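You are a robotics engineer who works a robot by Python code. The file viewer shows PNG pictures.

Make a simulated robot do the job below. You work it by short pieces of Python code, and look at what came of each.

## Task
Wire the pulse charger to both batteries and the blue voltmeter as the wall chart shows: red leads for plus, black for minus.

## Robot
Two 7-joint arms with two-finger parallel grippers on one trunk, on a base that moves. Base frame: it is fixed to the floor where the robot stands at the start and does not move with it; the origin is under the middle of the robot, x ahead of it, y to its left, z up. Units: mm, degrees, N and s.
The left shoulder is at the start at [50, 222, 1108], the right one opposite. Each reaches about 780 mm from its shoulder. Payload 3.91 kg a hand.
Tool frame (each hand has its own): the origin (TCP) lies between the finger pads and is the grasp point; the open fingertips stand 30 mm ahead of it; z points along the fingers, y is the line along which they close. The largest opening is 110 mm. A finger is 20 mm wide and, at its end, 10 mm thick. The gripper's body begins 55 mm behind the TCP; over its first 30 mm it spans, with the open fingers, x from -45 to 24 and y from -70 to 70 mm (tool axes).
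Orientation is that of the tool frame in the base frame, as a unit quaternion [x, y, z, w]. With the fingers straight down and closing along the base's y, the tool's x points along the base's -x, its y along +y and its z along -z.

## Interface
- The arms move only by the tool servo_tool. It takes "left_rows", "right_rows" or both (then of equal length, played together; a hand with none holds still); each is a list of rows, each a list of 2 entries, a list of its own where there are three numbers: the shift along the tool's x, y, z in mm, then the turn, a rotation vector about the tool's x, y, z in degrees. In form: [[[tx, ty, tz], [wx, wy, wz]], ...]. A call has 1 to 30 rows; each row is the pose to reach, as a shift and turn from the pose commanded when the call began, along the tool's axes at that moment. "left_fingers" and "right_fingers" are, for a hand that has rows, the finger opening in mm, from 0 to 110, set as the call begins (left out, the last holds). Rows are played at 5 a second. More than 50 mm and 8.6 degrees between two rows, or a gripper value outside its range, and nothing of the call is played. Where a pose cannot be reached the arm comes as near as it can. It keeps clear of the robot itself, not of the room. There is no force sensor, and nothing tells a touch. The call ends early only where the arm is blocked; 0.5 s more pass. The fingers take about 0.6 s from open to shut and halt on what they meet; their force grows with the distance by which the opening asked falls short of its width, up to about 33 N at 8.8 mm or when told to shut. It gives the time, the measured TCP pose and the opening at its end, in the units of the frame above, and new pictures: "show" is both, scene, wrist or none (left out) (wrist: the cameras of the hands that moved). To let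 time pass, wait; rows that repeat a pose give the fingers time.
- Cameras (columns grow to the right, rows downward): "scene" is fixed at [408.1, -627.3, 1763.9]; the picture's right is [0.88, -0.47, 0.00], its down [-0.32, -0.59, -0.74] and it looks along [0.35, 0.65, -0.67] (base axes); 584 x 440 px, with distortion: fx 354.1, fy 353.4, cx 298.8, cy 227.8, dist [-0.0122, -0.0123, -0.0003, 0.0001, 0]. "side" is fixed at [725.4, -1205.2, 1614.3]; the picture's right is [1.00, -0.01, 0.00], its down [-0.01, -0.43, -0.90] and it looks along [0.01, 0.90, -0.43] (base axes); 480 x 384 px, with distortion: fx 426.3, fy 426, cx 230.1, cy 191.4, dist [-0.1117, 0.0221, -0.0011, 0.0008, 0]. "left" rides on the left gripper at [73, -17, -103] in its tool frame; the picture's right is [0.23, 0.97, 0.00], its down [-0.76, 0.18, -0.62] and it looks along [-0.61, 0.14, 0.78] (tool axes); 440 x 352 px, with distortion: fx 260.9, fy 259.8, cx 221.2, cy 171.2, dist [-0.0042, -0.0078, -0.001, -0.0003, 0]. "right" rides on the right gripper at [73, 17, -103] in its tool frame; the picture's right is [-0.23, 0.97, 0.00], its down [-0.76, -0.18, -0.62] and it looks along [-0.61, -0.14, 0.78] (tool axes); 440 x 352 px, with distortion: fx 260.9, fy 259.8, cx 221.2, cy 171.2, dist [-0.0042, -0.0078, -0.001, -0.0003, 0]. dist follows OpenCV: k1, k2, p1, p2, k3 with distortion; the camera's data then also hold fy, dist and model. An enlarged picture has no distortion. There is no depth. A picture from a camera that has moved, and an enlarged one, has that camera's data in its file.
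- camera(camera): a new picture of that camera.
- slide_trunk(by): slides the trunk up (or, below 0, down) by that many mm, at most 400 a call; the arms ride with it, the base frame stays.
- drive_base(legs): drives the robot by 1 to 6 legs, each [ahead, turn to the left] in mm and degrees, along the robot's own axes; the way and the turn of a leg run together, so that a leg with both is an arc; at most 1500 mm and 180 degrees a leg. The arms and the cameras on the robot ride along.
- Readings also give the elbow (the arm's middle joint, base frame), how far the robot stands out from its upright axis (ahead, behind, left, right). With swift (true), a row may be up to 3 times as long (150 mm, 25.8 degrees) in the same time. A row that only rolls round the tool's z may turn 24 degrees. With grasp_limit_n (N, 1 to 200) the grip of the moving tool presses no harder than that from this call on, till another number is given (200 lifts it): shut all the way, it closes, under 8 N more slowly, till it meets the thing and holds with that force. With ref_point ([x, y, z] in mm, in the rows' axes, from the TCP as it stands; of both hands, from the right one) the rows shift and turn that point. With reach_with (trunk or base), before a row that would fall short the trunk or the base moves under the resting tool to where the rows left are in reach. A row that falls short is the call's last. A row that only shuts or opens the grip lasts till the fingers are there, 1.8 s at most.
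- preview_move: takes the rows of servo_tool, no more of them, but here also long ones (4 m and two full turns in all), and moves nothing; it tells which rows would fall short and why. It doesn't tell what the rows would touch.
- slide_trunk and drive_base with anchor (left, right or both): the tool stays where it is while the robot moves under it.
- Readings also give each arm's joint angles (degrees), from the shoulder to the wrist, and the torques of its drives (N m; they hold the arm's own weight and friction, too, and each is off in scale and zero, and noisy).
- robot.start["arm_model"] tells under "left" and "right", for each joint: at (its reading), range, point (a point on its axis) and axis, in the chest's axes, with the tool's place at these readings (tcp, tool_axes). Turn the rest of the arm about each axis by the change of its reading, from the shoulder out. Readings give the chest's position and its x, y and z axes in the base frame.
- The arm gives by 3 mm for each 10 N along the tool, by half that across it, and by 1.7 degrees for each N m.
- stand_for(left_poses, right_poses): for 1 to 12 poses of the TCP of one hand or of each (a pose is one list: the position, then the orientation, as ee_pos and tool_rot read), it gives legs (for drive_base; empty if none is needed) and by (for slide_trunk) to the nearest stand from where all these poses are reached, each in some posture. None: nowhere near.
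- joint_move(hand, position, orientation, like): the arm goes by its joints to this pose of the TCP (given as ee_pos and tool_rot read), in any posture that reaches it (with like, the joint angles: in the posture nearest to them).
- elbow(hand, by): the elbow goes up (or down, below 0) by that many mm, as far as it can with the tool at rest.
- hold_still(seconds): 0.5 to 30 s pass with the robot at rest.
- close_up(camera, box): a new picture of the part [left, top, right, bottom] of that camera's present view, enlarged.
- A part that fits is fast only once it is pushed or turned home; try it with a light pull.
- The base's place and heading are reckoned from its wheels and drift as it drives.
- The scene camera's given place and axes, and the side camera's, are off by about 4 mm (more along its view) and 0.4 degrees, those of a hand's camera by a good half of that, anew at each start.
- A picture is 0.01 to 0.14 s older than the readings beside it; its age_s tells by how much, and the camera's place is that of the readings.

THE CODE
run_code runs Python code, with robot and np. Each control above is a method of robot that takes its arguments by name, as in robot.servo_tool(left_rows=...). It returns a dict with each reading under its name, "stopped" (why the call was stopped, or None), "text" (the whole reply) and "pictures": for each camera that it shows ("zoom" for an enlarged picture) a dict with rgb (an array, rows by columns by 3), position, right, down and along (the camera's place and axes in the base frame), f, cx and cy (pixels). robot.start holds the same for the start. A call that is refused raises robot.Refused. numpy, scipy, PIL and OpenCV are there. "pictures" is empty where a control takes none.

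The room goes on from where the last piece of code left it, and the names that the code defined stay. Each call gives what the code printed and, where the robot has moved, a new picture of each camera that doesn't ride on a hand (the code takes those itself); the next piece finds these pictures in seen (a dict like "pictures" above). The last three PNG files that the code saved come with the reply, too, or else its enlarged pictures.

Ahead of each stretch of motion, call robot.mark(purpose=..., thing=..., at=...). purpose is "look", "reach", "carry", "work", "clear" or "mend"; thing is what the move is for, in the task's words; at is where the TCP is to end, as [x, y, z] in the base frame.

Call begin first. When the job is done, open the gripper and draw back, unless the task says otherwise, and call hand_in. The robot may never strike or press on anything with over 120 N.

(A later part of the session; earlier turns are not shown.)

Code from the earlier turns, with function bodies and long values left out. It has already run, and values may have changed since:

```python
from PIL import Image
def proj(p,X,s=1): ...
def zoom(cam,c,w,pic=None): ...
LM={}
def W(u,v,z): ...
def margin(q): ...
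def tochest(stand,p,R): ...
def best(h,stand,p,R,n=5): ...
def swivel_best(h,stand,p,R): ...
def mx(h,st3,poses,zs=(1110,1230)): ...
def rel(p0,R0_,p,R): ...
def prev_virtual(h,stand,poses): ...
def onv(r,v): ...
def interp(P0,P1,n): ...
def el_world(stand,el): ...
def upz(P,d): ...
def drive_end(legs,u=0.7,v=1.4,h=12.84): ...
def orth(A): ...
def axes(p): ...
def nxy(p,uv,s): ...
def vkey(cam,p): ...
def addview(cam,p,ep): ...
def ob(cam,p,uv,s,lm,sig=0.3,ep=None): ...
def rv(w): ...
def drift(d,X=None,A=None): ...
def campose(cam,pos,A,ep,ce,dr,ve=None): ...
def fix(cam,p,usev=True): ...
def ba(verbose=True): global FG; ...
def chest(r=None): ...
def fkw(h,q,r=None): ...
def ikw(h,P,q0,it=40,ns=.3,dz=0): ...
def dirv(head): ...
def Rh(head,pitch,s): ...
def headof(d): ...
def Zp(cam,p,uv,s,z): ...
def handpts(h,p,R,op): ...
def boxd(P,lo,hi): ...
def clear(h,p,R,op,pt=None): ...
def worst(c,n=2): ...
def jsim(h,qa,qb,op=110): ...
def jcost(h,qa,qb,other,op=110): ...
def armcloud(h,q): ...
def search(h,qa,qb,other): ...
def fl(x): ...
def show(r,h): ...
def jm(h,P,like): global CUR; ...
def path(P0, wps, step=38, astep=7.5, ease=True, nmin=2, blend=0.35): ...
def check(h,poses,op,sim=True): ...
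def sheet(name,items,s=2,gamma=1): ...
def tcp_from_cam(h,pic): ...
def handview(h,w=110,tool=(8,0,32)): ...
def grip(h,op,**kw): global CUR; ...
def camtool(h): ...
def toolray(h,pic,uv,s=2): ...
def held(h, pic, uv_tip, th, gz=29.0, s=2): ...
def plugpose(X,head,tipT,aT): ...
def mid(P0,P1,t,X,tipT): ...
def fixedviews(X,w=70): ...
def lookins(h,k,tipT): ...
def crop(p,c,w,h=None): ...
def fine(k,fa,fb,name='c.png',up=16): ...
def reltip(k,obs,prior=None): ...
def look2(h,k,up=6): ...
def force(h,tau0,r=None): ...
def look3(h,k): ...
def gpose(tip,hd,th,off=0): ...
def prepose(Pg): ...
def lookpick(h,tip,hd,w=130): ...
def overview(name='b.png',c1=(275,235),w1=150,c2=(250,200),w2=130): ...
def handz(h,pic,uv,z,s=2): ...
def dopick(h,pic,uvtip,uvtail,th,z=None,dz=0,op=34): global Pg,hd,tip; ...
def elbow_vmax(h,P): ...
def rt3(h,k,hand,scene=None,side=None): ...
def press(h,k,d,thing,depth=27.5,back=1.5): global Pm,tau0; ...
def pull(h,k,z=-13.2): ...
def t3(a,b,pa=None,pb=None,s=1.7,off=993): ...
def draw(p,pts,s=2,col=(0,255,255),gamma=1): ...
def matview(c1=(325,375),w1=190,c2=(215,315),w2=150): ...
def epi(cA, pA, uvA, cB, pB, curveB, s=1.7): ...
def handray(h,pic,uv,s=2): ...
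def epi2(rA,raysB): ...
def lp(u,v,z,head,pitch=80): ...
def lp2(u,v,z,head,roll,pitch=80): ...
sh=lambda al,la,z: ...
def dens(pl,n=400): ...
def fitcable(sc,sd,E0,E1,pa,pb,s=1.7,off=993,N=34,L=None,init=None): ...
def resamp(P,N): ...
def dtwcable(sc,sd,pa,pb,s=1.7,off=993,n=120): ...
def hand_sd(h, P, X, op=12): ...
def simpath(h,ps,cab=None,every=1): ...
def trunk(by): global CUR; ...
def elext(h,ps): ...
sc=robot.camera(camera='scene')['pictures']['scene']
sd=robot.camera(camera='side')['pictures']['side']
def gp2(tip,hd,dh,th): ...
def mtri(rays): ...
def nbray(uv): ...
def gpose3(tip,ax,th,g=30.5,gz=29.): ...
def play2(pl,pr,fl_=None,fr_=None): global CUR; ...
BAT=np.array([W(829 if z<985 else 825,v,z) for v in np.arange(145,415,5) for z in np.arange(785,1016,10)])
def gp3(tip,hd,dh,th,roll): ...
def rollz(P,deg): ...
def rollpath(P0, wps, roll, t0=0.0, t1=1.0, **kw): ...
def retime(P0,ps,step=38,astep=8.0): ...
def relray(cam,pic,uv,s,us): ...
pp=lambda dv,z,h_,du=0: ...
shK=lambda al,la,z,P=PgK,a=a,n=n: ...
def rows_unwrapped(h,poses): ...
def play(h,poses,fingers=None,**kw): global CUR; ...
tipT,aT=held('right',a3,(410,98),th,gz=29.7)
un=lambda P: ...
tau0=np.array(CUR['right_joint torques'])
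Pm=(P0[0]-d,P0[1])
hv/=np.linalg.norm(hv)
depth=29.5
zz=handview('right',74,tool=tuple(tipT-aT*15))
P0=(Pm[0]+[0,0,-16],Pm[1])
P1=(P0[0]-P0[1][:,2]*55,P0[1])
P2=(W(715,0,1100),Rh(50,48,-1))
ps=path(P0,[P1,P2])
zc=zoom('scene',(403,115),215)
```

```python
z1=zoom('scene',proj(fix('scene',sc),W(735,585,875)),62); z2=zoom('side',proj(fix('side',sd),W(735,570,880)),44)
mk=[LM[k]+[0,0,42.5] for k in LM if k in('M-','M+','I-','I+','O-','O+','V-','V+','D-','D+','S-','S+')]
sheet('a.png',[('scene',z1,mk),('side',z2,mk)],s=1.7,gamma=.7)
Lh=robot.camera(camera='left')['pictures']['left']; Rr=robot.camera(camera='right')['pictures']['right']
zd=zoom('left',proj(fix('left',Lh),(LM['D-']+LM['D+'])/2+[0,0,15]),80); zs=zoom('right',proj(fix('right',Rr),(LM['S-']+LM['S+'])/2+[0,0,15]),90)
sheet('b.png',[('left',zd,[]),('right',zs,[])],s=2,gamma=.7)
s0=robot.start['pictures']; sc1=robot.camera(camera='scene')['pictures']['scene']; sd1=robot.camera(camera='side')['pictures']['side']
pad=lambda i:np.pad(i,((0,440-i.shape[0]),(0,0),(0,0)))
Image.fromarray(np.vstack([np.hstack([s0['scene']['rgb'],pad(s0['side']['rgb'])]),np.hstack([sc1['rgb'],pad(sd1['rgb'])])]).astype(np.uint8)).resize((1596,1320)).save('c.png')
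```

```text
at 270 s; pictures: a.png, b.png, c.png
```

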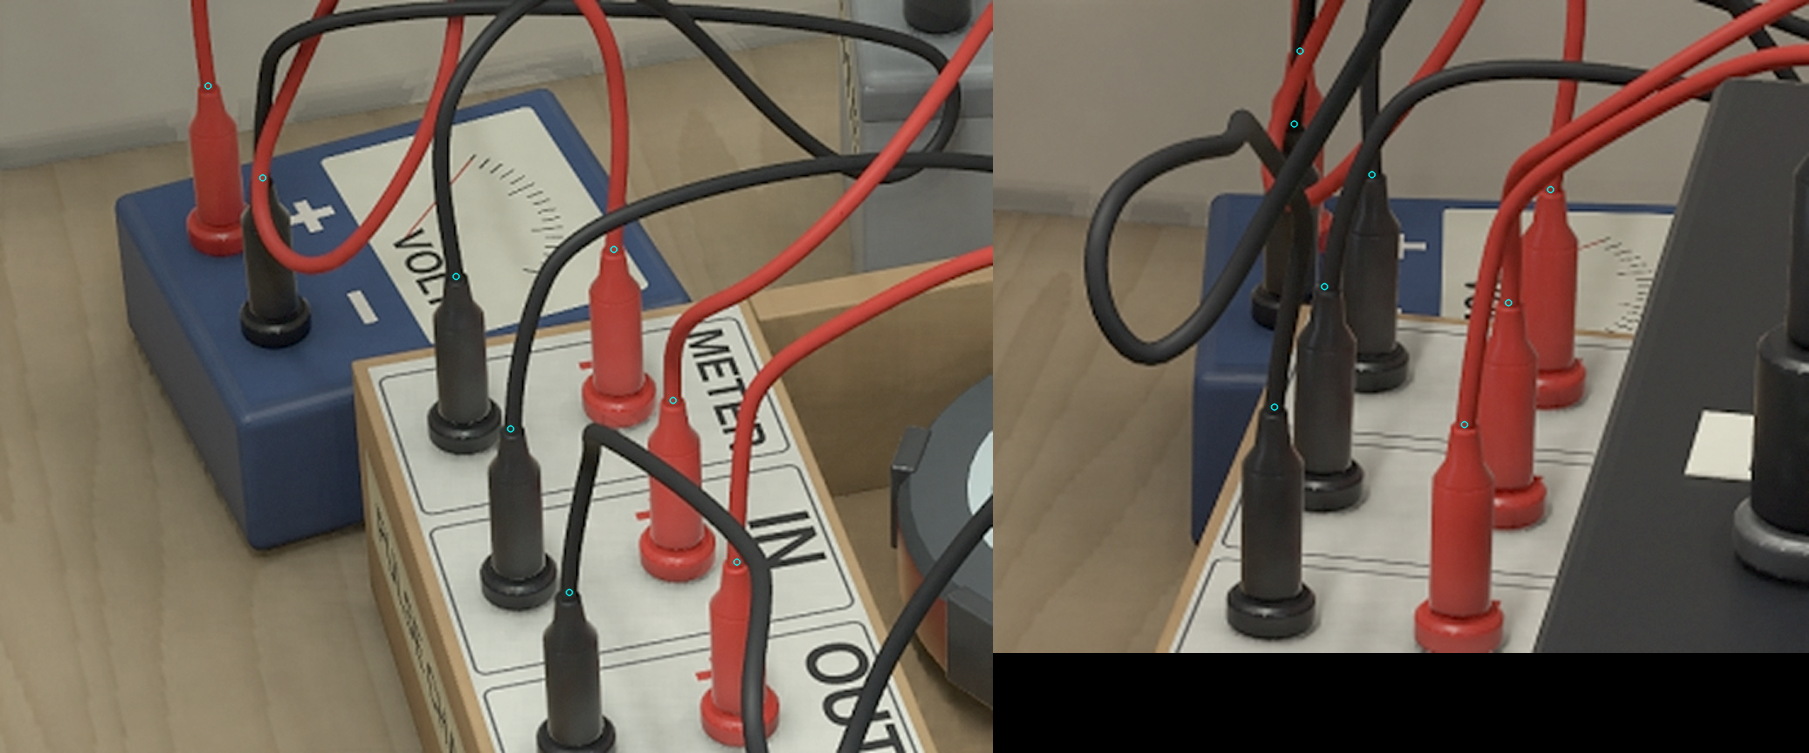

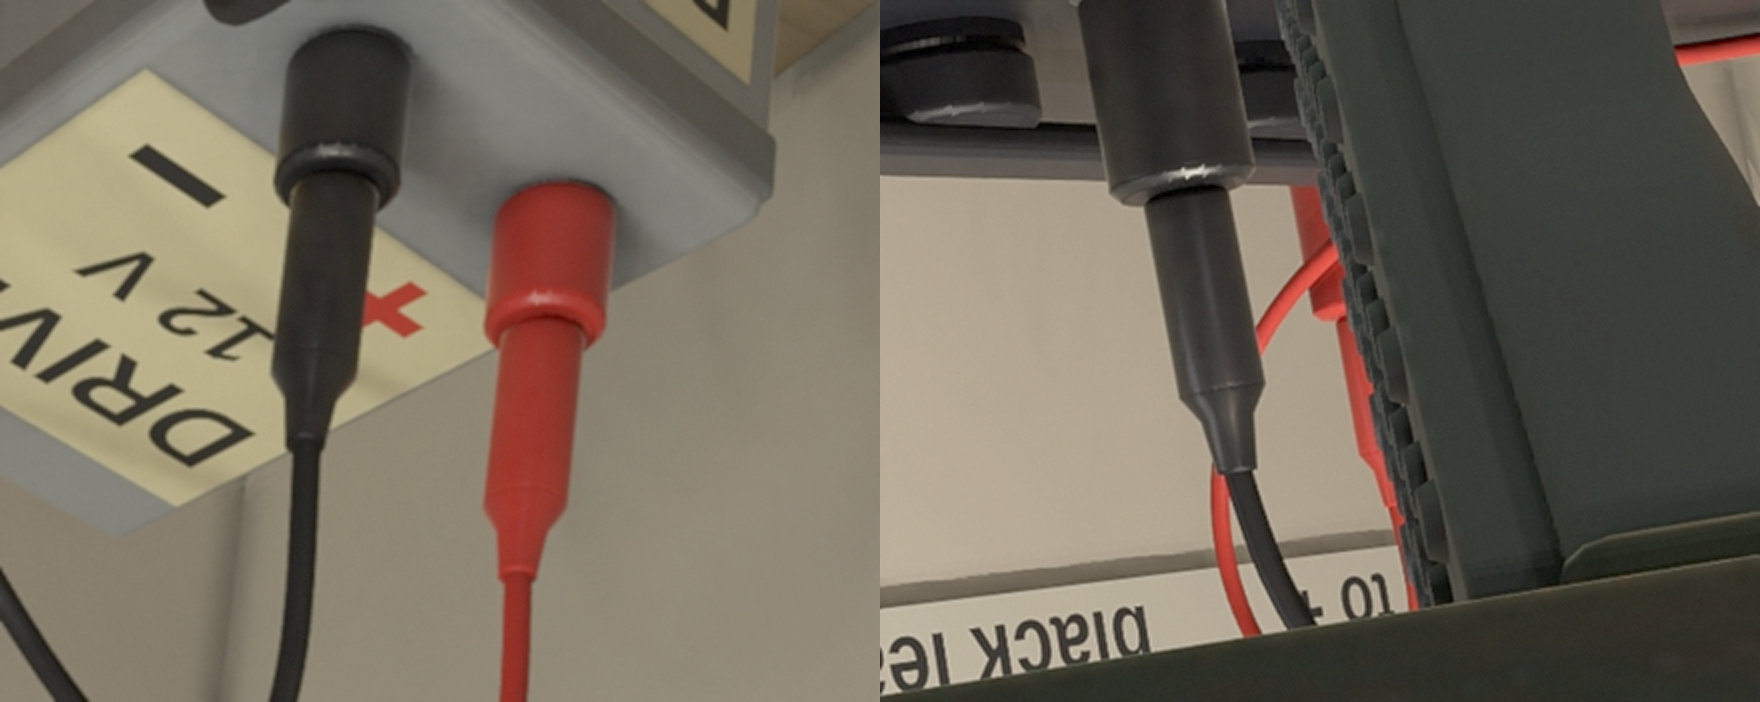

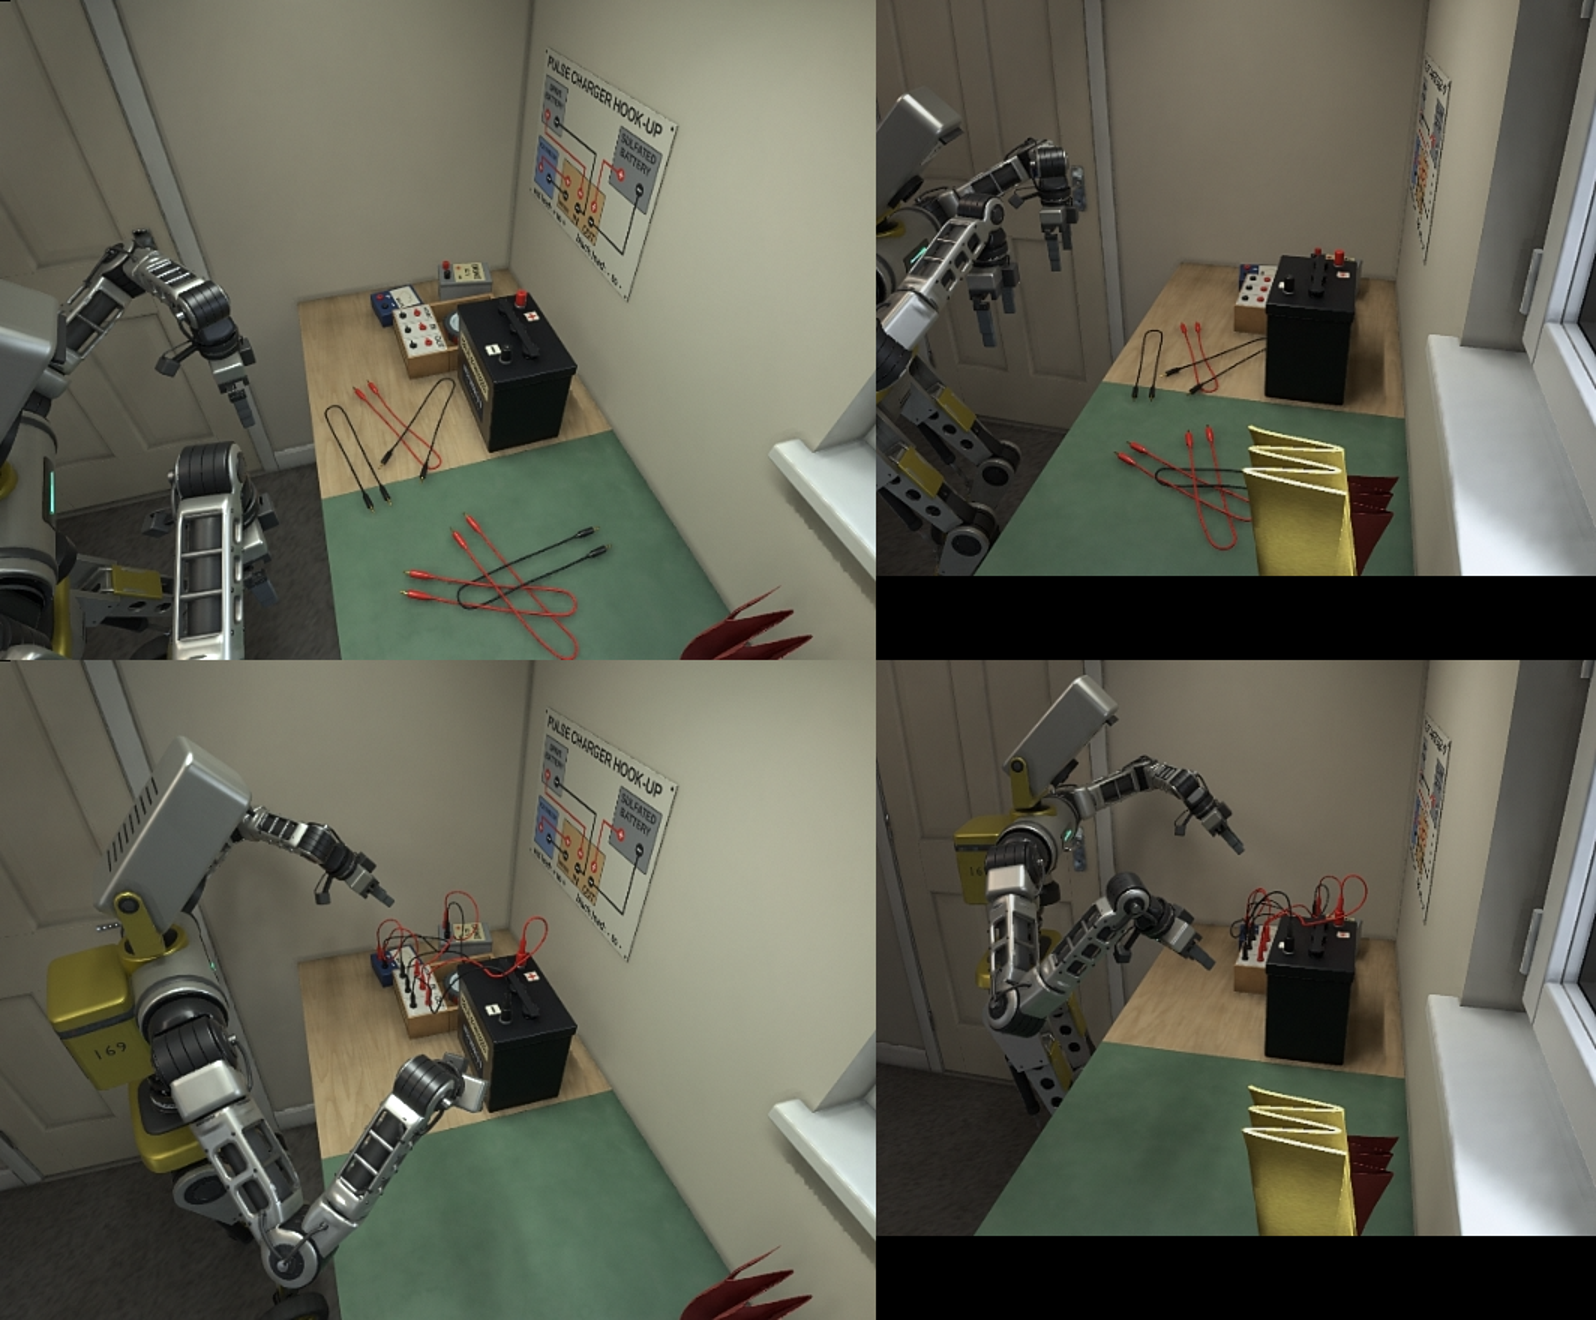

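Request:
hand_in()

```text
Handed in.
```

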